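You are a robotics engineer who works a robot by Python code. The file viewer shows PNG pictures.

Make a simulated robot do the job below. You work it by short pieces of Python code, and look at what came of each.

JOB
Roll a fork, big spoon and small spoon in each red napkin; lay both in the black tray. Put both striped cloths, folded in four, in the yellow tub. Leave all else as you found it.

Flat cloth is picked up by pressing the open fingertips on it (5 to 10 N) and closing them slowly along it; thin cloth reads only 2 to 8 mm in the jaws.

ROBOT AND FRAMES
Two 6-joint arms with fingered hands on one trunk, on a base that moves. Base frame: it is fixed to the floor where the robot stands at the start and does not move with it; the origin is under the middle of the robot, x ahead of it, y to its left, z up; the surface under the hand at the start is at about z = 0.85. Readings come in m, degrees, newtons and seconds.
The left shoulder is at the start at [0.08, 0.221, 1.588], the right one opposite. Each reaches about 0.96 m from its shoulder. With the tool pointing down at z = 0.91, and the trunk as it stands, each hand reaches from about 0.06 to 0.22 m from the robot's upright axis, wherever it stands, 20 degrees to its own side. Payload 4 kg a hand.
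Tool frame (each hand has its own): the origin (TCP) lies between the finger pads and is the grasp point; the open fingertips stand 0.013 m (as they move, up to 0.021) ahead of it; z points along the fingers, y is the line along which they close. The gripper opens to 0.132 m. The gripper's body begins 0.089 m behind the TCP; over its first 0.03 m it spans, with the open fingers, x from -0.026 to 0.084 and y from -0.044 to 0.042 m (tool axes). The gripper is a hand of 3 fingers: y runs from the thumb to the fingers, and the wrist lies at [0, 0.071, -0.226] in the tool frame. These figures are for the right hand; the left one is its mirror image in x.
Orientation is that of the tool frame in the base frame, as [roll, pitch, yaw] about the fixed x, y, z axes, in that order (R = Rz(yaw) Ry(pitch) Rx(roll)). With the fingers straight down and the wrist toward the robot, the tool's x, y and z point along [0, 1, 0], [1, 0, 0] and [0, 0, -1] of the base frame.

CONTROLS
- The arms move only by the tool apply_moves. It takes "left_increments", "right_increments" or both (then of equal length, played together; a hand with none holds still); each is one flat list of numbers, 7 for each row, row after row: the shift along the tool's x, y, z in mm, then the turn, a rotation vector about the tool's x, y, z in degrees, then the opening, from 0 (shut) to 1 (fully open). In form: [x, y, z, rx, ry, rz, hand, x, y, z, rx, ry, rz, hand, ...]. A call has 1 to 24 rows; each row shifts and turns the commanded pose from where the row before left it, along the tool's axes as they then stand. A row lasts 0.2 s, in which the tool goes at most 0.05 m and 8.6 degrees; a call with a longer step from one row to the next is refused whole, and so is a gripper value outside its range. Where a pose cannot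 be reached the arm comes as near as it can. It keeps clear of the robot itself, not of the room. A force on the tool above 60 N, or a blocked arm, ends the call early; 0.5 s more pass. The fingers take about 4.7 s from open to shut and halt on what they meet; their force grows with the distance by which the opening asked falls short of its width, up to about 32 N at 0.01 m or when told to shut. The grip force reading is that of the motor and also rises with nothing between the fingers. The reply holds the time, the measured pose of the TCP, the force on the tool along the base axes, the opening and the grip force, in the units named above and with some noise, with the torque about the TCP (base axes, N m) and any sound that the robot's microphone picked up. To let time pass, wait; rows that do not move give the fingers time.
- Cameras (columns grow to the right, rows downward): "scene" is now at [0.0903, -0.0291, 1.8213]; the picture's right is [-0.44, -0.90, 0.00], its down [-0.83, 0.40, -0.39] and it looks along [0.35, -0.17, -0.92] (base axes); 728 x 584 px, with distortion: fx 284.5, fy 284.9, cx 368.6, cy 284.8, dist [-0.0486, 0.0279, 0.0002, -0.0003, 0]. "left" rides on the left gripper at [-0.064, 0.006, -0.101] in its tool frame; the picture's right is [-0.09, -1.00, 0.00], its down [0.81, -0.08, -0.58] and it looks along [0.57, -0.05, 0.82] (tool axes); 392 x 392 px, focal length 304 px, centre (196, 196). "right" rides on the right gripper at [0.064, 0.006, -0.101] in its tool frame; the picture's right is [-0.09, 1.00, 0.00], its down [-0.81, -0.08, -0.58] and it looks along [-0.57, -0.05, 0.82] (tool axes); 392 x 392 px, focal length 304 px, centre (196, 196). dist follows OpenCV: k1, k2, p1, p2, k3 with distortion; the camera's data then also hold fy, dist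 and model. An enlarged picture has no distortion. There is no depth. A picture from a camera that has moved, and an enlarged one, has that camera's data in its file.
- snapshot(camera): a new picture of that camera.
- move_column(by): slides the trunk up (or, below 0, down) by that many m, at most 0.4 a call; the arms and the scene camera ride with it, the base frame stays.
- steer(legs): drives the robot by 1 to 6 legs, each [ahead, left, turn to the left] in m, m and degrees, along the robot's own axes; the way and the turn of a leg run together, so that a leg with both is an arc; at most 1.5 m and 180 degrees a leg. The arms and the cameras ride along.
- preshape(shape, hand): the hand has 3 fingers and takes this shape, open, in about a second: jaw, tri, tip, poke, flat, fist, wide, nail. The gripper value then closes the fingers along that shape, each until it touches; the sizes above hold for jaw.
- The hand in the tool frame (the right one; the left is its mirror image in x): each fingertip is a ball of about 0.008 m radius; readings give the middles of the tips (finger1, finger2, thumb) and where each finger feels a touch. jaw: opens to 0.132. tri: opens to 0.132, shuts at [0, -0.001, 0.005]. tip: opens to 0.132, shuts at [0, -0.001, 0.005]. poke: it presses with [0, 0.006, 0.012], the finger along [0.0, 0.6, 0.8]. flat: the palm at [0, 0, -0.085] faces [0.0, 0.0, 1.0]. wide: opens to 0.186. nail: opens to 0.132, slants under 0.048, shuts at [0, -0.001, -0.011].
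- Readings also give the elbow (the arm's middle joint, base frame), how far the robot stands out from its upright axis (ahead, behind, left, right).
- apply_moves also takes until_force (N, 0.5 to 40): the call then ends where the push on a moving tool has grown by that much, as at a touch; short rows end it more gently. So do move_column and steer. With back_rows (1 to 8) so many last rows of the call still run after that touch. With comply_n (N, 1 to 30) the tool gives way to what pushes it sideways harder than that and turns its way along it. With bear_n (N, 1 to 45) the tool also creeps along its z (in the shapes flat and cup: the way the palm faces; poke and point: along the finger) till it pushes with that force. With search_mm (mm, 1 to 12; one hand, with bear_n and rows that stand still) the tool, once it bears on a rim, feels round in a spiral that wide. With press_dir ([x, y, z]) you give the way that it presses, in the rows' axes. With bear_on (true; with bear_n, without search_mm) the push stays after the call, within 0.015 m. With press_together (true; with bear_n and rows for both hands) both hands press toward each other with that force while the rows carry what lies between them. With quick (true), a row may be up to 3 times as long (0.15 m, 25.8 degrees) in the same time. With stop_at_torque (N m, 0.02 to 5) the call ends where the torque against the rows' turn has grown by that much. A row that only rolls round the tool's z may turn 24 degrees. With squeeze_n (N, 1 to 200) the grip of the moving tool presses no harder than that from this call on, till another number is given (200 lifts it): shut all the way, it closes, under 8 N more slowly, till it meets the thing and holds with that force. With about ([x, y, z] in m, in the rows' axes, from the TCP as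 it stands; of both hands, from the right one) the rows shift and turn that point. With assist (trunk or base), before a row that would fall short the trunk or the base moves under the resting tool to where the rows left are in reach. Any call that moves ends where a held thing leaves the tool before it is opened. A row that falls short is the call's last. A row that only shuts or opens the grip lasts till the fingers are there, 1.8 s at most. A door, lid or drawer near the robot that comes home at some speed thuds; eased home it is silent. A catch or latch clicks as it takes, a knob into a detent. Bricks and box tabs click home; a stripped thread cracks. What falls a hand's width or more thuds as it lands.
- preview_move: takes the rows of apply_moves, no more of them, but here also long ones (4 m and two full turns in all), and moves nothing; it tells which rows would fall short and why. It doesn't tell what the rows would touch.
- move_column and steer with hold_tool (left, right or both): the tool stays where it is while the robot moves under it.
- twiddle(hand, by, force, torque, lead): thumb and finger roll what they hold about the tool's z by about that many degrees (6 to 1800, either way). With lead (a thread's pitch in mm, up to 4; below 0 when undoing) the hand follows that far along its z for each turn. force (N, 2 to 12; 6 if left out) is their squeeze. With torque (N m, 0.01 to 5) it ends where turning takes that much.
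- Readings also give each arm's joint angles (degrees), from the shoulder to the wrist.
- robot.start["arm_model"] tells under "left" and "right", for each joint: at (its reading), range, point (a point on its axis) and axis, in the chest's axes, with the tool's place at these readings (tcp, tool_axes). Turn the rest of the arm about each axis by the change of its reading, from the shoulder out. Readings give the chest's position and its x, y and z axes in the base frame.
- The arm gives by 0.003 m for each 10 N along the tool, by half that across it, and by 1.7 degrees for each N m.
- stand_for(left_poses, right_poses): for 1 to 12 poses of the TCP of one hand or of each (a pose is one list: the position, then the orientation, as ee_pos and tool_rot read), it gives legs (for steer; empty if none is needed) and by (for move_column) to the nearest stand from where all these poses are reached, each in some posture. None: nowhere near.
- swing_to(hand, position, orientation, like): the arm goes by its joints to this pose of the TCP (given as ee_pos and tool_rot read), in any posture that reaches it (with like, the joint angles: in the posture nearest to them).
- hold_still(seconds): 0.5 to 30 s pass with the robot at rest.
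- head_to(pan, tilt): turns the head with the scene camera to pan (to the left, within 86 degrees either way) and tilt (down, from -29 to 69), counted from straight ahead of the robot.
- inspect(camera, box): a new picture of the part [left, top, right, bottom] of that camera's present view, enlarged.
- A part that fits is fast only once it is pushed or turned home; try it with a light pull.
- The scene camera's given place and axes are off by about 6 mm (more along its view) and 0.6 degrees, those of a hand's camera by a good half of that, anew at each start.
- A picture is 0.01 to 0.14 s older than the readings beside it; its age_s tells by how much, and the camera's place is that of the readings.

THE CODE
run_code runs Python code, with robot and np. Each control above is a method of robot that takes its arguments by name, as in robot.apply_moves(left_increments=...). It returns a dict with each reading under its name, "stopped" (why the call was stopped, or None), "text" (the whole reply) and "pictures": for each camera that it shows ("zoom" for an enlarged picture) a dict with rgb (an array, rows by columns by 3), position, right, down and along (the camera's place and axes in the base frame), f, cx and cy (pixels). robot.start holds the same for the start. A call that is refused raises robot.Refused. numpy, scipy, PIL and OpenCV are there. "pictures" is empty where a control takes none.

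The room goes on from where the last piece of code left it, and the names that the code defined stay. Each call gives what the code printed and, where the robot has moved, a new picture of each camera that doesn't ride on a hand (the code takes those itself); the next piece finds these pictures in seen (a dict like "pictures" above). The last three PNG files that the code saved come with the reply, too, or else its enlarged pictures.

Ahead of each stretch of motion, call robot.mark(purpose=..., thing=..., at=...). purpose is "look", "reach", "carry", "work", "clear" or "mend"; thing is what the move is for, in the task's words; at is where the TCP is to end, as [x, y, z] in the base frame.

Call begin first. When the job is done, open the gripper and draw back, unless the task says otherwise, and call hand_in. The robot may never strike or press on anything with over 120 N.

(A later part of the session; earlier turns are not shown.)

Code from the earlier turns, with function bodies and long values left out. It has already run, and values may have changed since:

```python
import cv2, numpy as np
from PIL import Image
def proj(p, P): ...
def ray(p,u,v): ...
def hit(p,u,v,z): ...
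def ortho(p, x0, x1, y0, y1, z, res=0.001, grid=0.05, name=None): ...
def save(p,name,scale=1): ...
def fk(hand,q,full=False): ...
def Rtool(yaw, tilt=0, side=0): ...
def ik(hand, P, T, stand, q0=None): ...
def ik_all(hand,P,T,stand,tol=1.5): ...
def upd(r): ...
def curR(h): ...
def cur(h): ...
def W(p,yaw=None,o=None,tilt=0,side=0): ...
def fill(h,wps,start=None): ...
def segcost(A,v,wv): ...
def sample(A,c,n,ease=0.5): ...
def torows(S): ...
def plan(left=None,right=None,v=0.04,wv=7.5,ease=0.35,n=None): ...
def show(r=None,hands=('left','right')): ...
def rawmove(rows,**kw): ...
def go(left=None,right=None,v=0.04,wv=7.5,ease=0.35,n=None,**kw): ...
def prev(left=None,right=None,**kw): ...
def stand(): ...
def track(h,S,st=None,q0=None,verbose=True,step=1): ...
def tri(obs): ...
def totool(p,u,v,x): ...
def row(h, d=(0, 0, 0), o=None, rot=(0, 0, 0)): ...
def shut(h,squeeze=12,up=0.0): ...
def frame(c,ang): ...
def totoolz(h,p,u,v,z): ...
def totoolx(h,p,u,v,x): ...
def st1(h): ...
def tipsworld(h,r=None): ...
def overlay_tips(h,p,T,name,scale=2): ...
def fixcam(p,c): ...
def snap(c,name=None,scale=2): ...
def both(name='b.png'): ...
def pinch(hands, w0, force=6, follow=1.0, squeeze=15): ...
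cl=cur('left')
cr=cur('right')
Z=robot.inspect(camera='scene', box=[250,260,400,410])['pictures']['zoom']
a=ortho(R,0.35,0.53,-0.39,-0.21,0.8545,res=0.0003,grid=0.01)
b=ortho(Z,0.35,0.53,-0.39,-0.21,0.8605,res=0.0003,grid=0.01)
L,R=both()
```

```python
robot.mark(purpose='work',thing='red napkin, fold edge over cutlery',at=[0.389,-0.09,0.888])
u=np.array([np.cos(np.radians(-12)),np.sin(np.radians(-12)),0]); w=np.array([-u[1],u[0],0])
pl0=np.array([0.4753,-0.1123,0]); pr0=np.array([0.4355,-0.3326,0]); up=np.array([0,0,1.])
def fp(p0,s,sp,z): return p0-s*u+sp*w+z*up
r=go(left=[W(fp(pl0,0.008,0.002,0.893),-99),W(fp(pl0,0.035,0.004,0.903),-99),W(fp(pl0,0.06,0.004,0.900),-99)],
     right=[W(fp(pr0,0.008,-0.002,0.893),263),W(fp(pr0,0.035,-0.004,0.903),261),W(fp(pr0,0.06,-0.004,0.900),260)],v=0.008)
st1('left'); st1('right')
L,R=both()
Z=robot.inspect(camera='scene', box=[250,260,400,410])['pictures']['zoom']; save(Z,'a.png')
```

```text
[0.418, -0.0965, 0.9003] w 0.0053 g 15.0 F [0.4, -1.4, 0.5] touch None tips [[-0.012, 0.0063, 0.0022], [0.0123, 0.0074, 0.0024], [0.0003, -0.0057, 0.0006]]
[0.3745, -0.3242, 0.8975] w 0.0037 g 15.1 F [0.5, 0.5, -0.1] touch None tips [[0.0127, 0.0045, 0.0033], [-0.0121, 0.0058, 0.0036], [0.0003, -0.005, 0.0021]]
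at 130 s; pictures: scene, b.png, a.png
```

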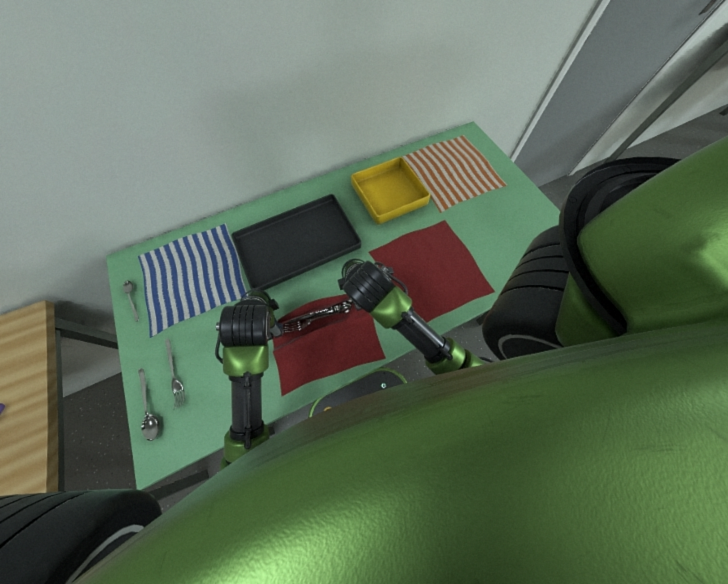

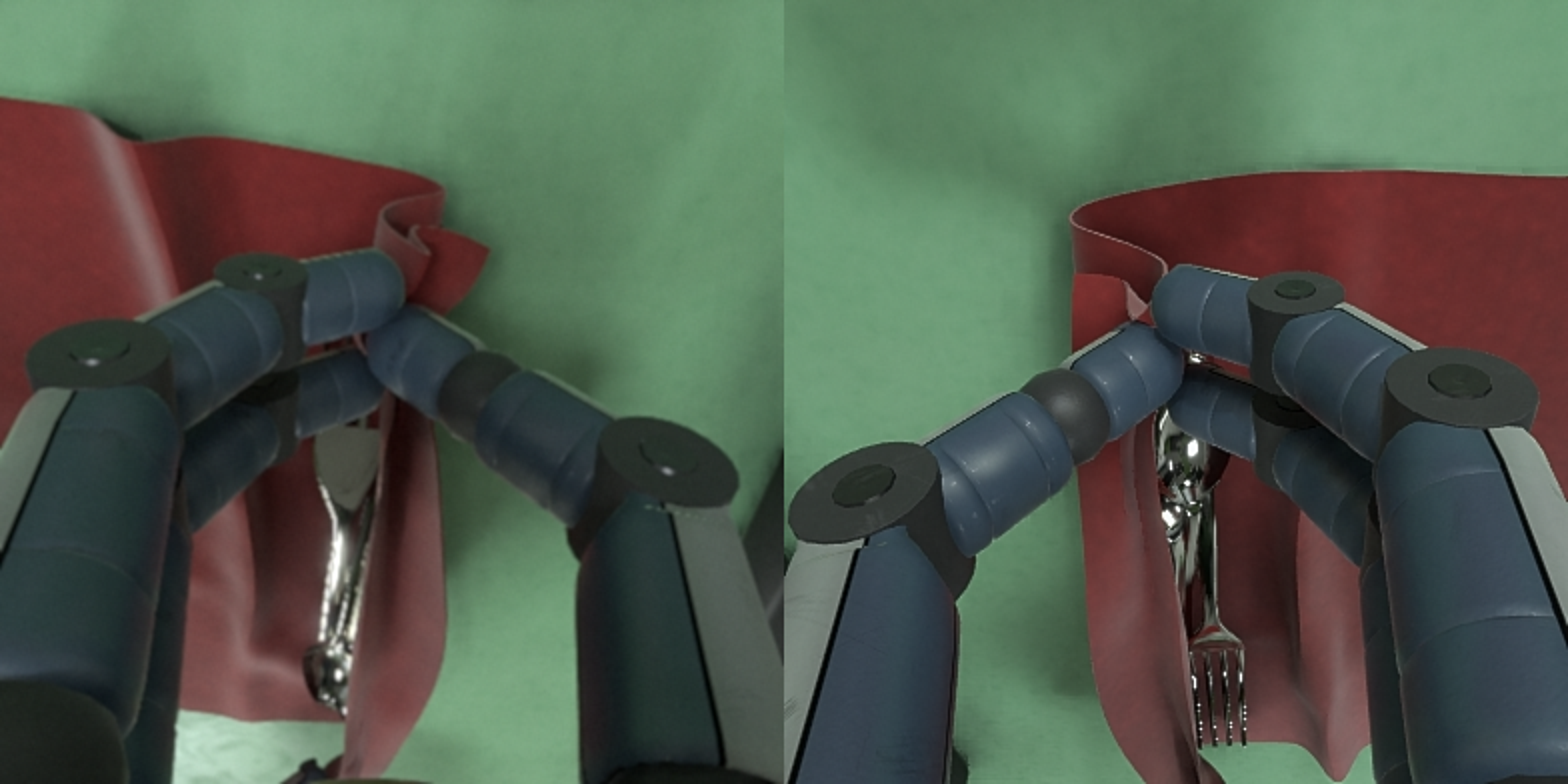

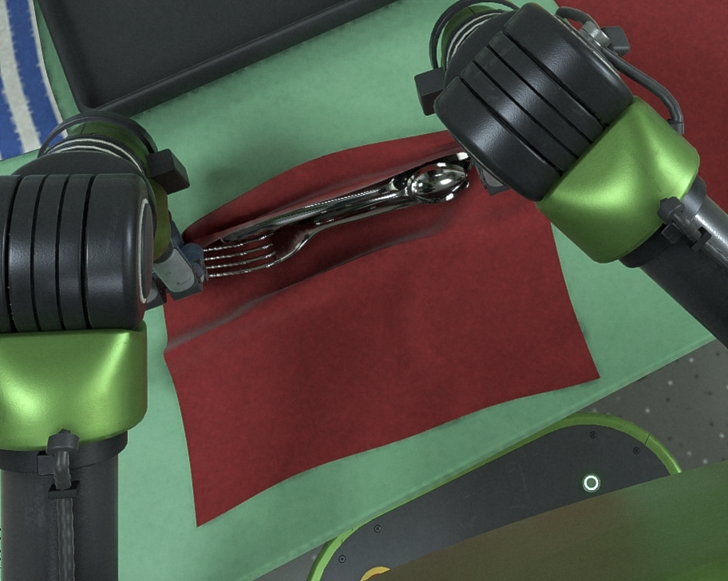

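```python
ortho(Z,0.18,0.52,-0.40,-0.0,0.860,res=0.0005,grid=0.02,name='c.png')
r=go(left=[W(fp(pl0,0.08,0.005,0.896),-99),W(fp(pl0,0.095,0.005,0.887),-99)],
     right=[W(fp(pr0,0.078,-0.005,0.896),259),W(fp(pr0,0.092,-0.005,0.887),258)],v=0.008)
st1('left'); st1('right')
L,R=both()
Z=robot.inspect(camera='scene', box=[250,260,400,410])['pictures']['zoom']; save(Z,'a.png')
```

```text
[0.3824, -0.0881, 0.8869] w 0.0053 g 15.2 F [0.5, -1.9, 0.5] touch None tips [[-0.012, 0.0063, 0.0022], [0.0123, 0.0074, 0.0024], [0.0003, -0.0057, 0.0006]]
[0.344, -0.3178, 0.8867] w 0.0037 g 14.8 F [0.7, 1.4, 0.2] touch None tips [[0.0127, 0.0045, 0.0033], [-0.0121, 0.0058, 0.0036], [0.0003, -0.005, 0.0021]]
at 131 s; pictures: scene, c.png, b.png, a.png
```

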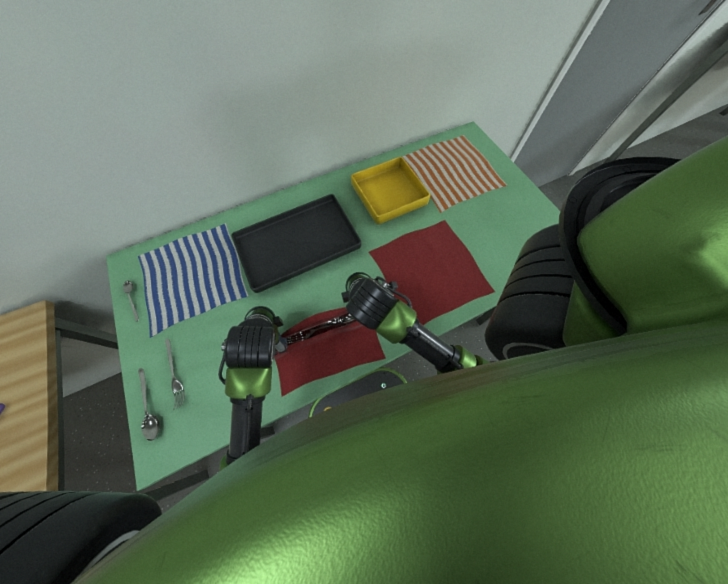

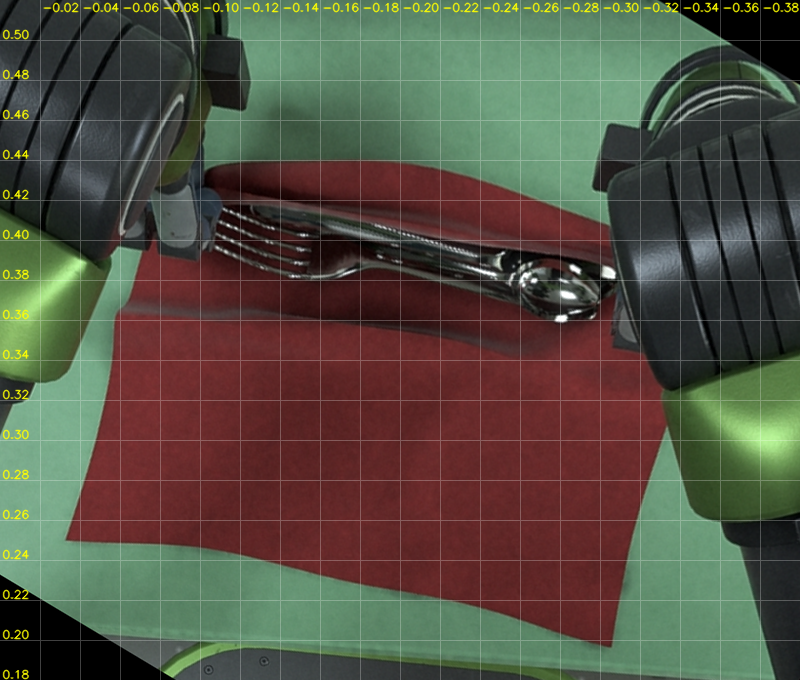

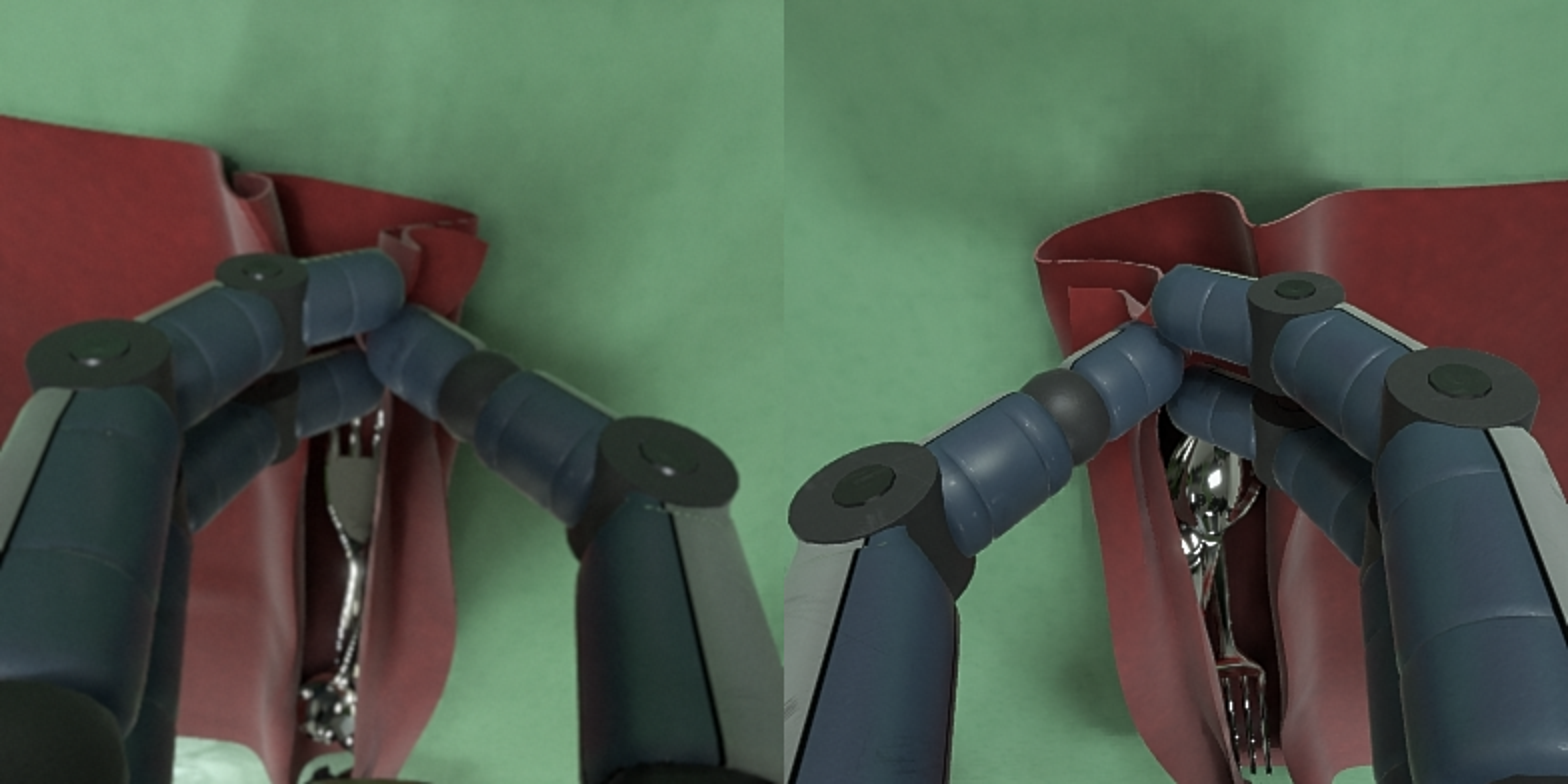

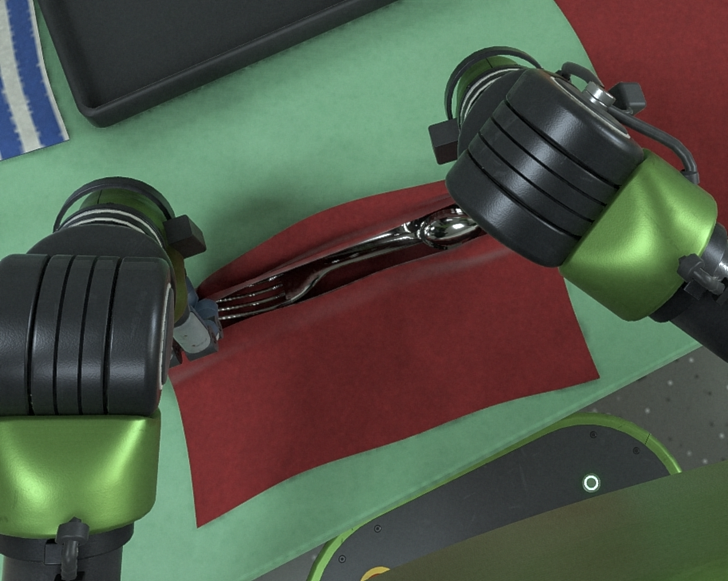

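```python
r=go(left=[W(fp(pl0,0.075,0.005,0.900),-99),W(fp(pl0,0.052,0.005,0.925),-99)],
     right=[W(fp(pr0,0.072,-0.005,0.900),258),W(fp(pr0,0.050,-0.005,0.925),258)],v=0.008)
st1('left'); st1('right')
L,R=both()
Z=robot.inspect(camera='scene', box=[250,260,400,410])['pictures']['zoom']; ortho(Z,0.18,0.52,-0.40,-0.0,0.860,res=0.0005,grid=0.02,name='c.png')
```

```text
[0.4257, -0.0963, 0.9248] w 0.0053 g 15.4 F [-0.7, -1.9, -0.3] touch None tips [[-0.012, 0.0063, 0.0022], [0.0123, 0.0074, 0.0024], [0.0003, -0.0057, 0.0006]]
[0.3855, -0.327, 0.9253] w 0.0037 g 15.4 F [0.2, 2.0, -0.8] touch None tips [[0.0127, 0.0045, 0.0033], [-0.0121, 0.0058, 0.0036], [0.0003, -0.005, 0.0021]]
at 134 s; pictures: scene, b.png, c.png
```

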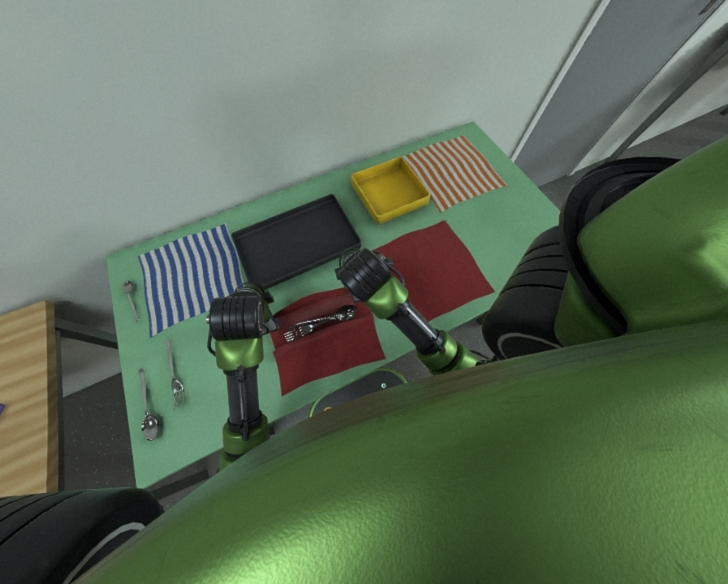

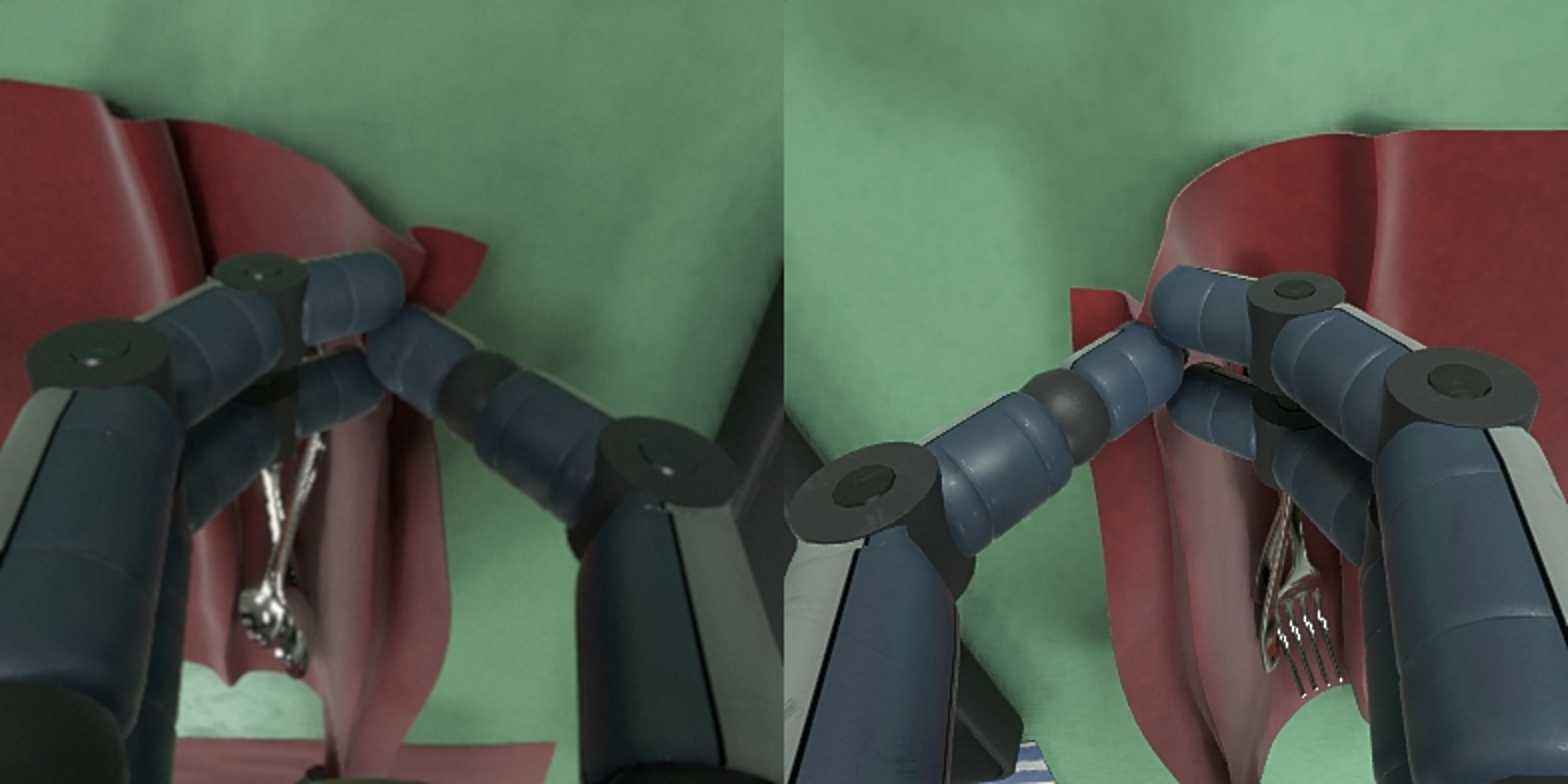

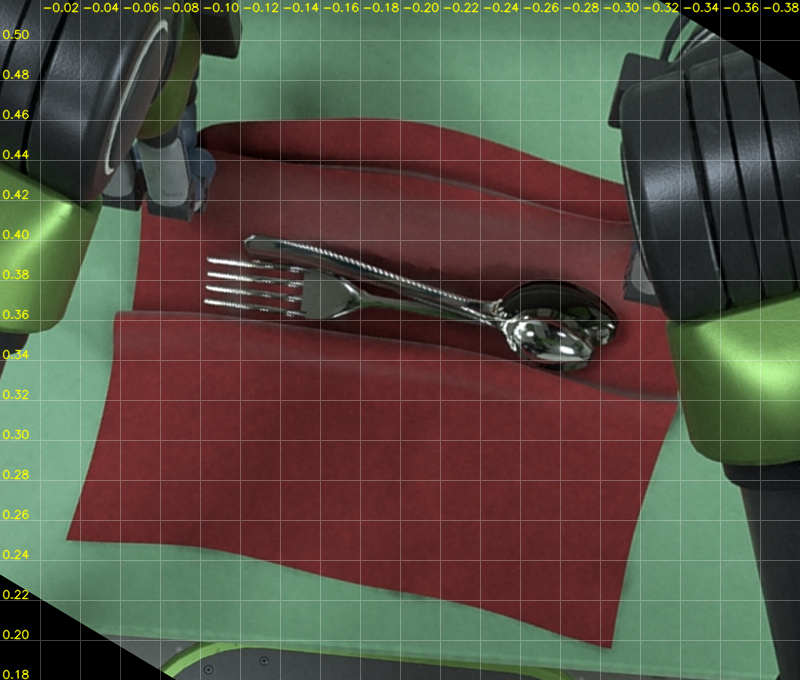

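```python
r=go(left=[W(fp(pl0,0.075,0.005,0.916),-99),W(fp(pl0,0.094,0.005,0.900),-99),W(fp(pl0,0.104,0.004,0.883),-99)],
     right=[W(fp(pr0,0.073,-0.005,0.916),258),W(fp(pr0,0.092,-0.005,0.900),258),W(fp(pr0,0.103,-0.004,0.883),258)],v=0.008)
st1('left'); st1('right')
L,R=both()
Z=robot.inspect(camera='scene', box=[250,260,400,410])['pictures']['zoom']; ortho(Z,0.18,0.52,-0.40,-0.0,0.865,res=0.0005,grid=0.02,name='c.png')
```

```text
[0.3744, -0.0861, 0.8835] w 0.0053 g 14.8 F [0.1, -1.6, 1.0] touch None tips [[-0.012, 0.0063, 0.0022], [0.0123, 0.0074, 0.0024], [0.0003, -0.0057, 0.0006]]
[0.3337, -0.3152, 0.8833] w 0.0037 g 15.0 F [0.5, 1.1, 0.5] touch None tips [[0.0127, 0.0045, 0.0033], [-0.0121, 0.0058, 0.0036], [0.0003, -0.005, 0.0021]]
at 137 s; pictures: scene, b.png, c.png
```

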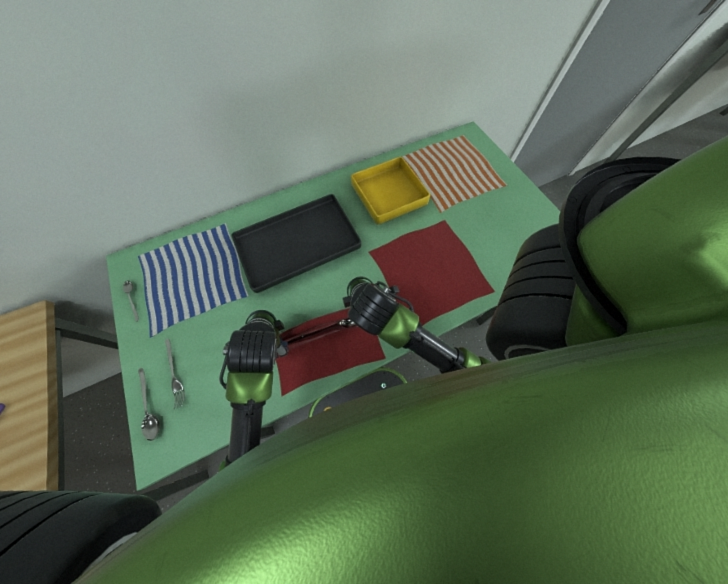

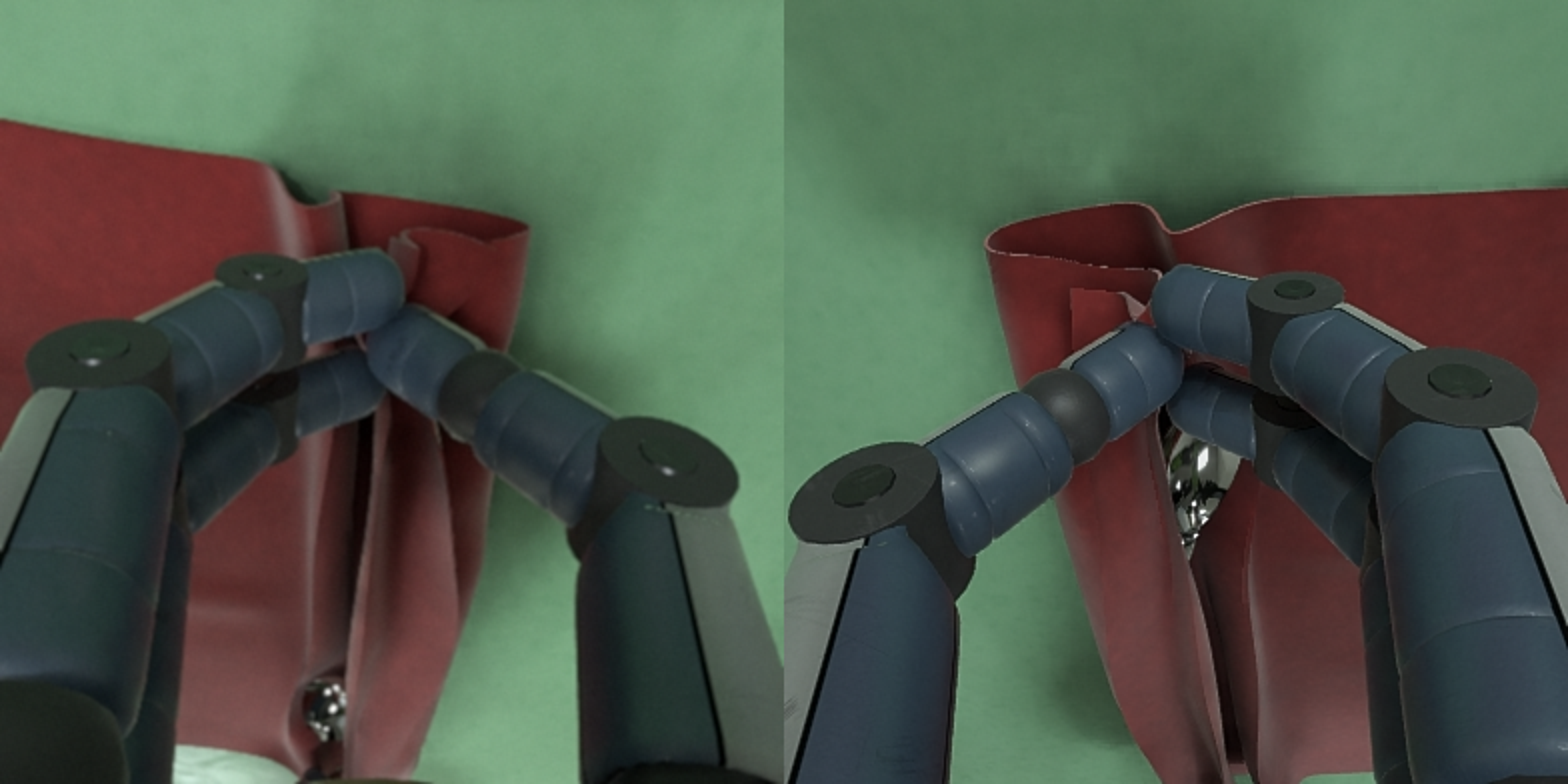

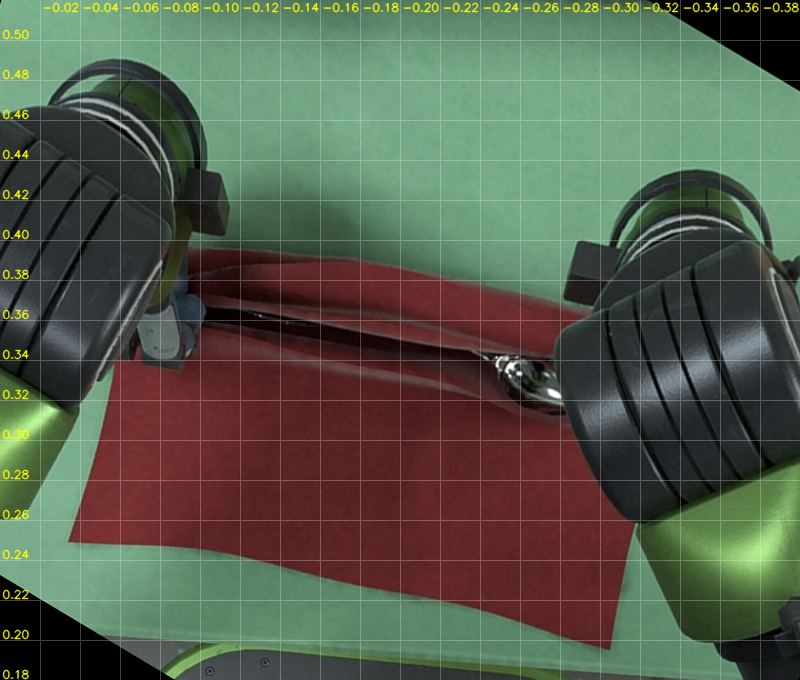

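```python
r=go(left=[W(fp(pl0,0.107,0.0,0.875),-99)],right=[W(fp(pr0,0.107,0.0,0.876),258)],v=0.005,until_force=4)
robot.mark(purpose='clear',thing='red napkin',at=[0.36,-0.08,0.92])
r=rawmove({'left':np.array([[0,3,0,0,0,0,0.08],[0,3,0,0,0,0,0.14],[0,0,0,0,0,0,0.14]]),'right':np.array([[0,3,0,0,0,0,0.08],[0,3,0,0,0,0,0.14],[0,0,0,0,0,0,0.14]])})
cl=cur('left'); cr=cur('right')
r=go(left=[W((cl[0]-0.002,cl[1]+0.002,0.895),-99,0.18),W((cl[0]-0.02,cl[1]+0.02,0.92),-99,0.2)],right=[W((cr[0]-0.002,cr[1]-0.002,0.895),258,0.18),W((cr[0]-0.02,cr[1]-0.015,0.92),258,0.2)],v=0.012)
st1('left'); st1('right')
L,R=both()
Z=robot.inspect(camera='scene', box=[250,270,400,420])['pictures']['zoom']; ortho(Z,0.16,0.50,-0.40,0.02,0.86,res=0.0005,grid=0.02,name='c.png')
```

```text
[0.344, -0.0696, 0.9197] w 0.026 g 0.0 F [0.3, -0.4, 0.1] touch None tips [[-0.0127, 0.021, 0.0045], [0.0119, 0.0211, 0.0047], [0.0002, -0.0223, 0.0045]]
[0.3045, -0.3247, 0.9201] w 0.0264 g 0.0 F [0.2, -0.4, 0.0] touch None tips [[0.0118, 0.02, 0.0052], [-0.0121, 0.0215, 0.0055], [-0.0004, -0.0223, 0.0037]]
at 141 s; pictures: scene, b.png, c.png
```

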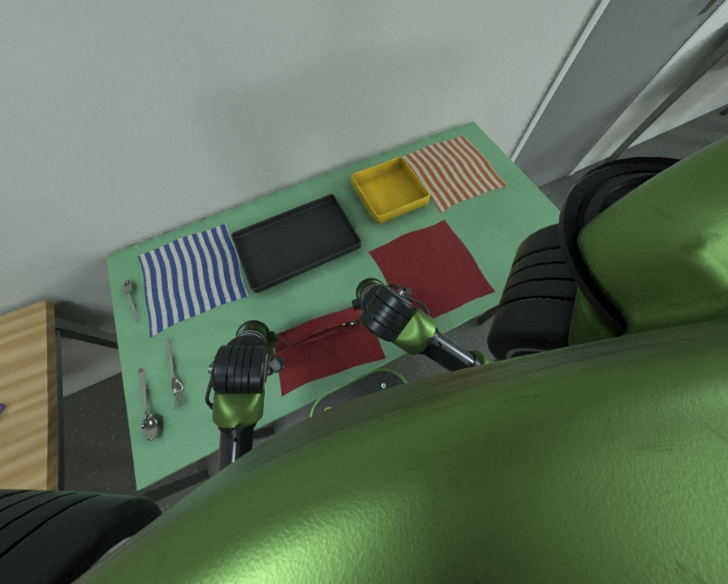

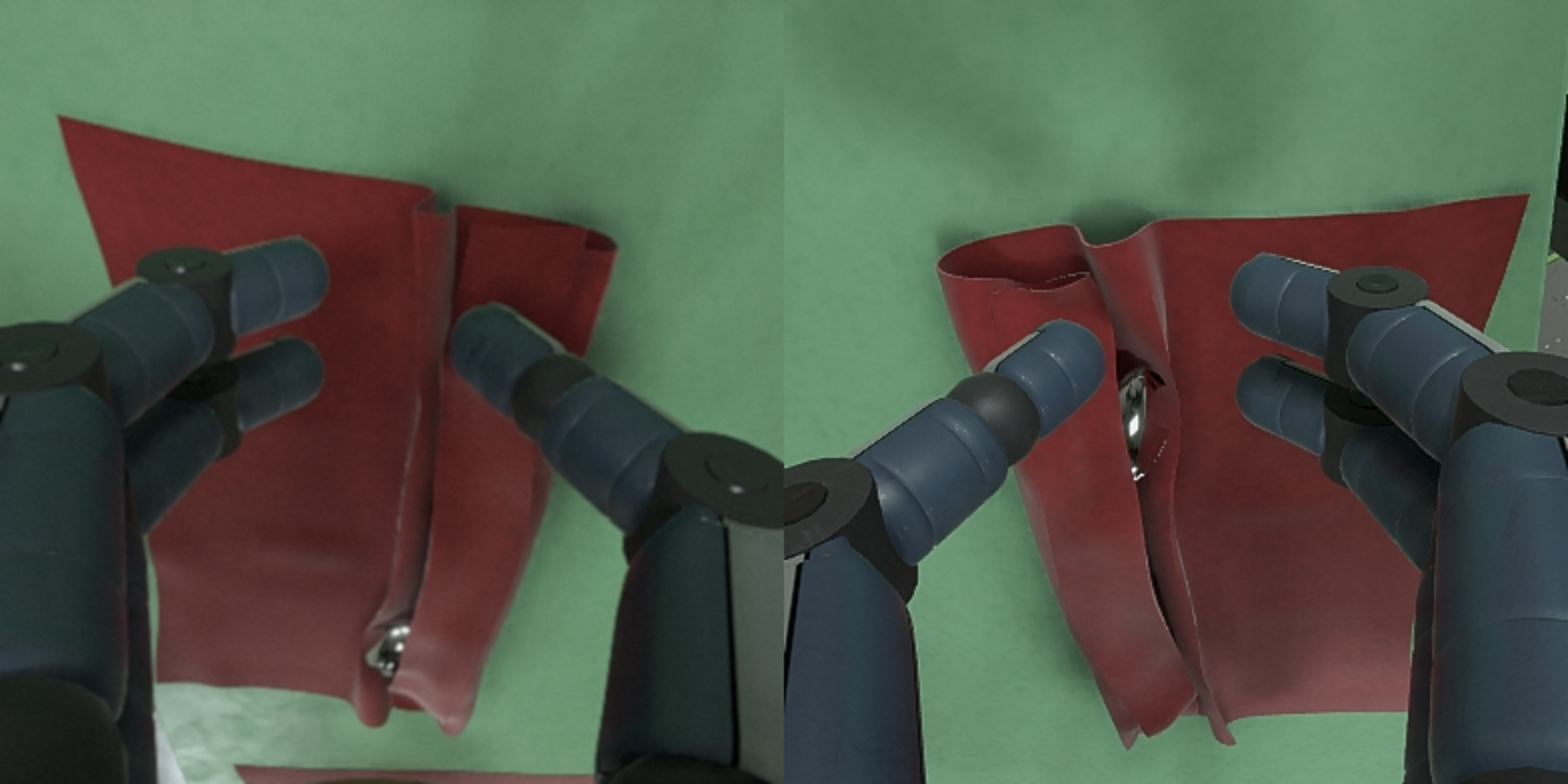

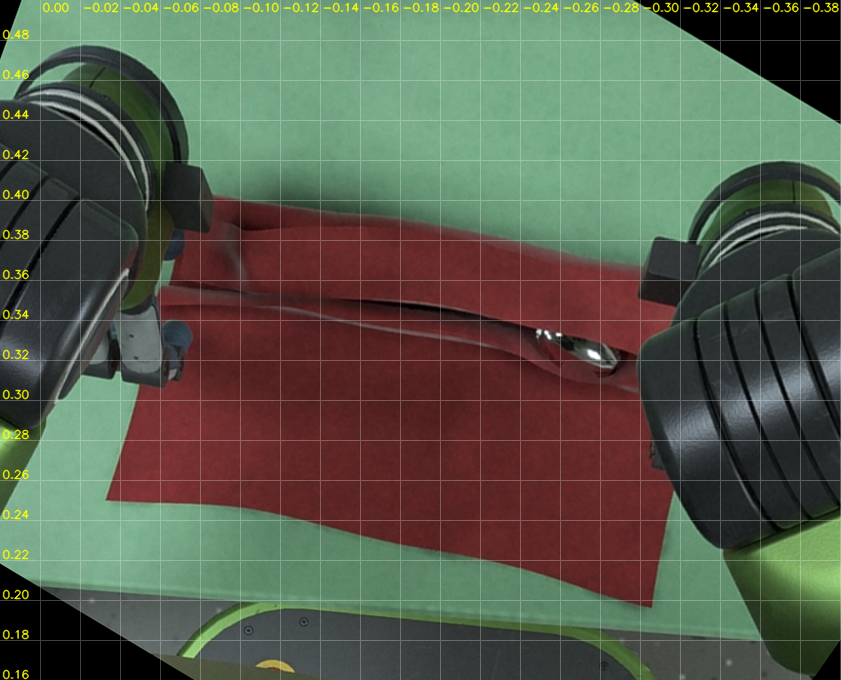

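```python
wl=[W((0.28,-0.058,0.90),-99,0.17),W((0.28,-0.058,0.866),-99,0.17)]; wr=[W((0.235,-0.283,0.90),258,0.17),W((0.235,-0.283,0.866),258,0.17)]
S,rows=plan(left=wl,right=wr)
track('left',S['left']); track('right',S['right'])
prev(left=wl,right=wr)
for dx in (-0.05,-0.09):
  st=stand(); st=(st[0]+dx,st[1]-0.087*dx,st[2],st[3]); print(st)
  track('left',np.array([wl[1],W((0.37,-0.07,0.97),-99,0),W((0.45,-0.09,0.88),-99,0,tilt=35),W((0.68,-0.20,0.88),-94,0)]),st=st); track('right',np.array([wr[1],W((0.33,-0.30,0.97),258,0),W((0.41,-0.32,0.88),258,0,tilt=35),W((0.67,-0.31,0.88),266,0)]),st=st)
```

```text
[  0.344  -0.07    0.92  -98.8    -0.     -0.2  ] [ -31.  -31.  145.  -17.  -78. -155.] 0.0
[  0.306  -0.063   0.916 -98.92   -0.     -0.08 ] [ -38.  -38.  147.  -22.  -76. -147.] 2.2
[  0.28   -0.058   0.9   -99.      0.      0.   ] [ -45.  -43.  147.  -26.  -73. -139.] 0.0
[  0.28   -0.058   0.866 -99.      0.      0.   ] [ -45.  -44.  142.  -27.  -68. -136.] 0.0
[  0.304  -0.325   0.92  258.2     0.2     0.1  ] [ -39.  -31.  146.  -27.  -85. -139.] 0.0
[  0.263  -0.3     0.916 258.08    0.08    0.04 ] [ -56.  -35.  146.  -35.  -91. -124.] 0.0
[  0.235  -0.283   0.9   258.      0.      0.   ] [ -68.  -36.  144.  -38.  -95. -113.] 0.0
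[  0.235  -0.283   0.866 258.      0.      0.   ] [ -69.  -37.  139.  -38.  -90. -109.] 0.0
3 rows: left hand would fall short: row 1 (row 1: joint 3 at its end (1 is at the shoulder); short by 0.011 m and 0.0 degrees; another posture of the arm reaches the last pose; with assist the robot looks for a place from which the rows are in reach)
left fingertips at the last pose, as now bent (base frame): [[0.262, -0.043, 0.861], [0.258, -0.067, 0.861], [0.303, -0.061, 0.862]]
right fingertips at the last pose, as now bent (base frame): [[0.213, -0.29, 0.861], [0.218, -0.266, 0.861], [0.258, -0.287, 0.862]]
(-0.0131, -0.16885, -5.0, 1.3793)
[  0.28   -0.058   0.866 -99.      0.      0.   ] [ -31.  -36.  139.  -19.  -67. -151.] 0.0
[  0.37  -0.07   0.97 -99.     0.     0.  ] [ -21.  -14.  143.  -11.  -91. -167.] 0.0
[  0.45  -0.09   0.88 -99.    35.     0.  ] [ -13.   13.   97.   -1. -105. -171.] 0.0
[  0.68  -0.2    0.88 -94.     0.     0.  ] [ -19.   32.   68.  -15.  -63. -157.] 0.0
[  0.235  -0.283   0.866 258.      0.      0.   ] [ -53.  -32.  137.  -34.  -83. -122.] 0.0
[  0.33  -0.3    0.97 258.     0.     0.  ] [ -33.  -13.  143.  -24.  -96. -150.] 0.0
[  0.41  -0.32   0.88 258.    35.     0.  ] [ -13.   10.  101.   -2. -106. -160.] 0.0
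[  0.67  -0.31   0.88 266.     0.     0.  ] [ -15.   29.   73.  -10.  -63. -165.] 0.0
(-0.053099999999999994, -0.16537, -5.0, 1.3793)
[  0.28   -0.058   0.866 -99.      0.      0.   ] [ -25.  -30.  135.  -14.  -68. -158.] 0.0
[  0.37  -0.07   0.97 -99.     0.     0.  ] [ -18.   -8.  138.   -9.  -91. -170.] 0.0
[  0.45  -0.09   0.88 -99.    35.     0.  ] [ -12.   19.   89.   -1. -103. -172.] 0.0
[  0.68  -0.2    0.88 -94.     0.     0.  ] [ -18.   39.   55.  -15.  -57. -157.] 0.0
[  0.235  -0.283   0.866 258.      0.      0.   ] [ -44.  -27.  134.  -30.  -80. -131.] 0.0
[  0.33  -0.3    0.97 258.     0.     0.  ] [ -28.   -8.  138.  -22.  -96. -154.] 0.0
[  0.41  -0.32   0.88 258.    35.     0.  ] [ -12.   16.   93.   -2. -104. -161.] 0.0
[  0.67  -0.31   0.88 266.     0.     0.  ] [ -14.   36.   61.   -9.  -58. -165.] 0.0
at 141 s; pictures: scene
```

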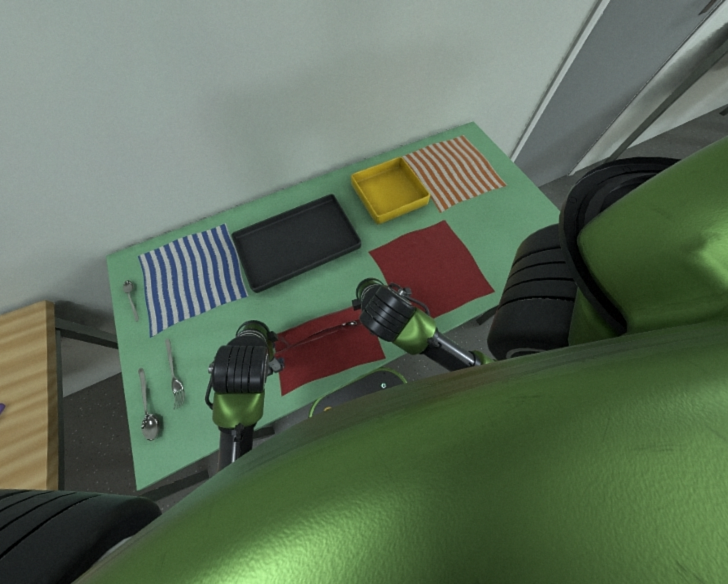

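```python
robot.mark(purpose='reach',thing='red napkin, near edge',at=[0.28,-0.058,0.868])
r=upd(robot.steer(legs=[[-0.065,0.01,-2]])); show(r)
r=go(left=[W((0.279,-0.058,0.895),-99,0.165)],right=[W((0.232,-0.283,0.895),256,0.165)],v=0.015); show(r)
L,R=both()
a=ortho(L,0.17,0.42,-0.19,0.01,0.8535,res=0.0003,grid=0.01); b=ortho(R,0.17,0.42,-0.35,-0.15,0.8535,res=0.0003,grid=0.01)
Image.fromarray(np.hstack([a,b])).save('a.png')
```

```text
t 142.9 stopped: None | base [-0.028, -0.153, -7.0] chest z 1.3793
  left [ 0.2859 -0.0641  0.9196] [-100.8   -0.2   -0. ] w 0.026 g 0.0 F [0.1, -0.4, 0.3] q [-30.7, -30.2, 0.0, 145.0, -17.4, -78.3, -155.2]
  right [ 0.2374 -0.3175  0.9198] [256.2   0.3   0.1] w 0.0264 g 0.3 F [-0.5, -0.3, 0.4] q [-37.5, -31.0, 0.0, 145.6, -26.8, -84.4, -140.4]
t 144.9 stopped: None | base [-0.028, -0.153, -7.0] chest z 1.3793
  left [ 0.2781 -0.0577  0.8954] [-99.1  -0.2  -0. ] w 0.0214 g 0.1 F [0.0, -0.7, 0.2] q [-31.0, -33.0, 0.0, 142.2, -18.9, -73.6, -151.6]
  right [ 0.2319 -0.283   0.8949] [256.2   0.2   0.1] w 0.0201 g 0.1 F [0.0, -0.7, 0.3] q [-47.5, -29.3, 0.0, 140.3, -31.5, -85.8, -130.6]
at 145 s; pictures: scene, b.png, a.png
```

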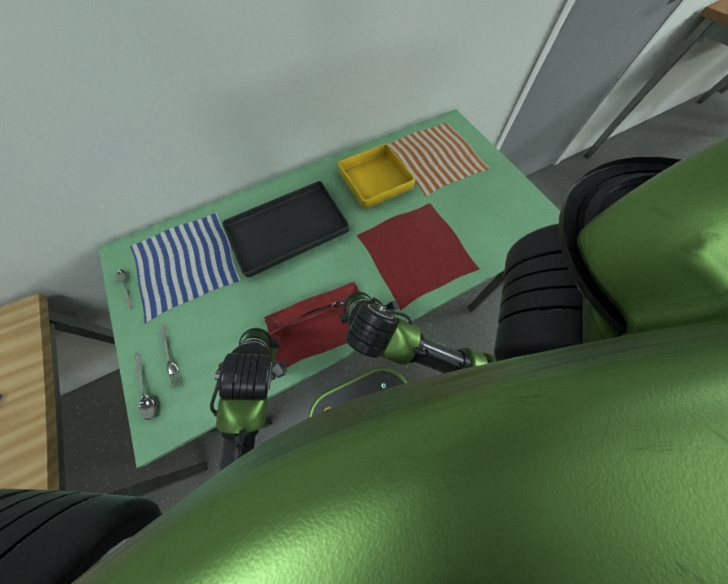

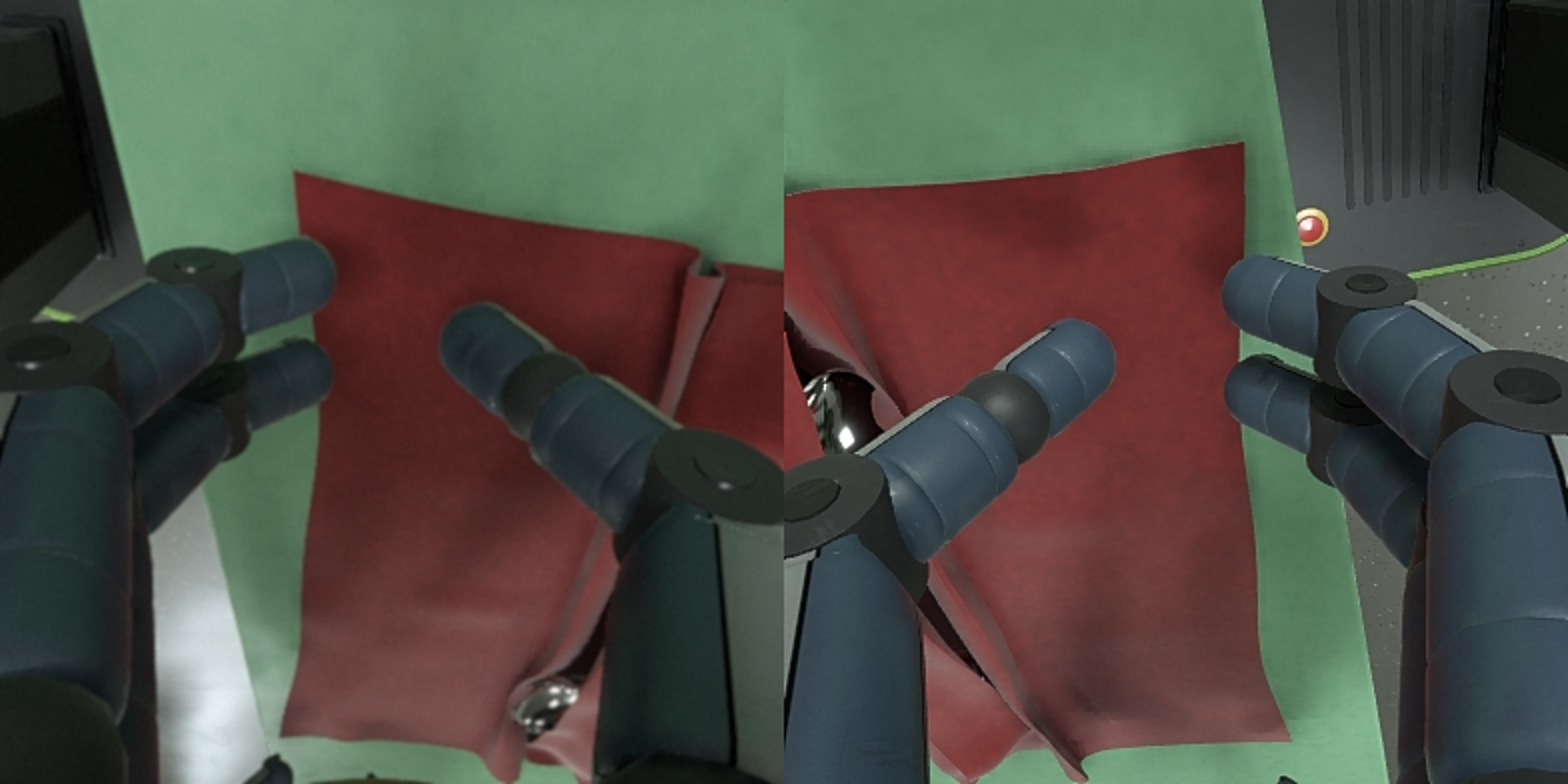

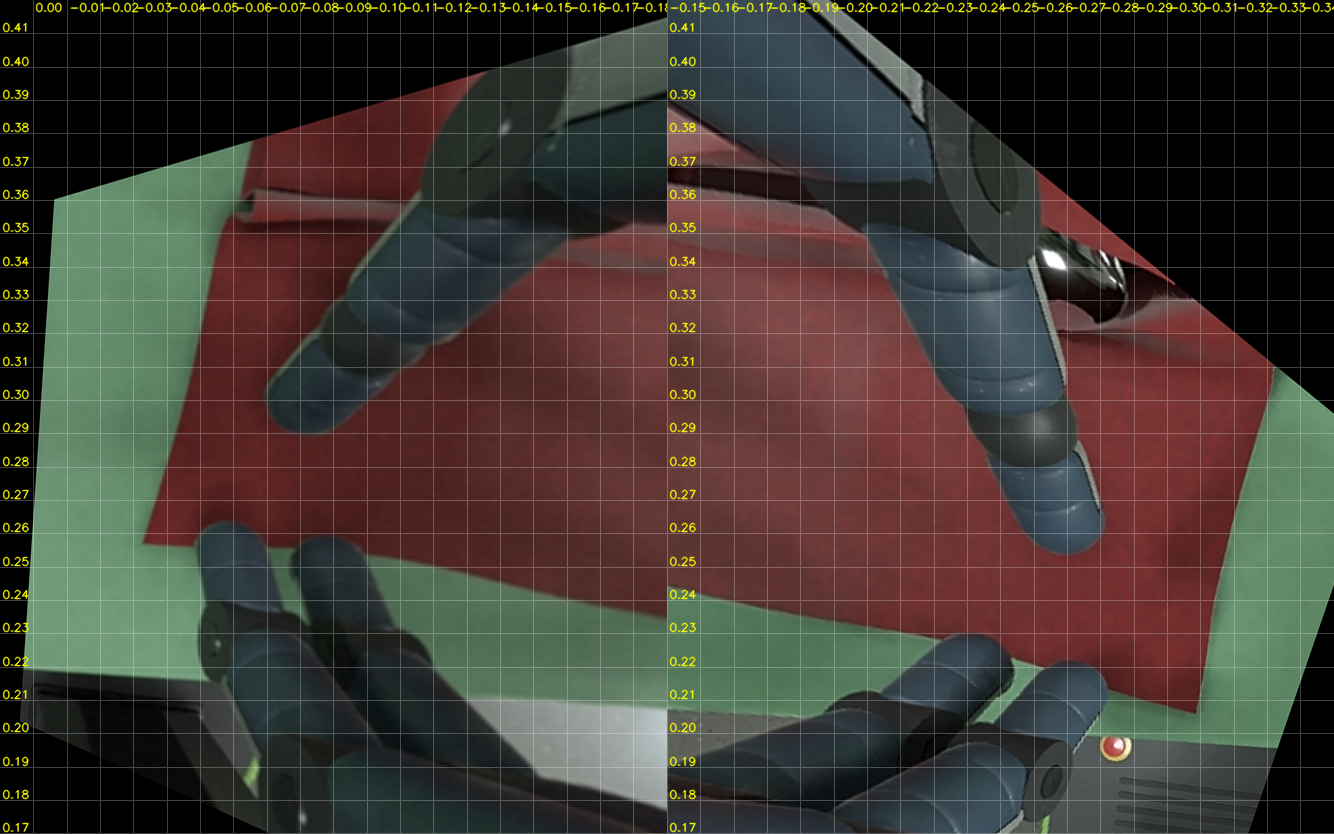

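```python
robot.mark(purpose='work',thing='red napkin, pinch up near edge',at=[0.286,-0.061,0.863])
r=go(left=[W((0.281,-0.0613,0.880),-95,0.16),W((0.281,-0.0613,0.867),-95,0.16)],right=[W((0.2372,-0.2883,0.880),255,0.16),W((0.2372,-0.2883,0.867),255,0.16)],v=0.008)
both('a.png')
r=pinch(['left','right'],0.021,force=8,follow=-0.5)
L,R=both()
```

```text
[0.285, -0.0622, 0.8626] w 0.0077 g 14.4 F [-2.6, -0.8, 9.0] touch None tips [[-0.0126, 0.0073, 0.0036], [0.0116, 0.0067, 0.0024], [-0.0004, -0.0051, 0.0]]
[0.241, -0.2891, 0.8623] w 0.0071 g 14.9 F [-2.9, 2.3, 10.0] touch None tips [[0.012, 0.0064, 0.0029], [-0.0117, 0.0052, 0.003], [-0.0004, -0.0052, -0.0007]]
at 149 s; pictures: scene, a.png, b.png
```

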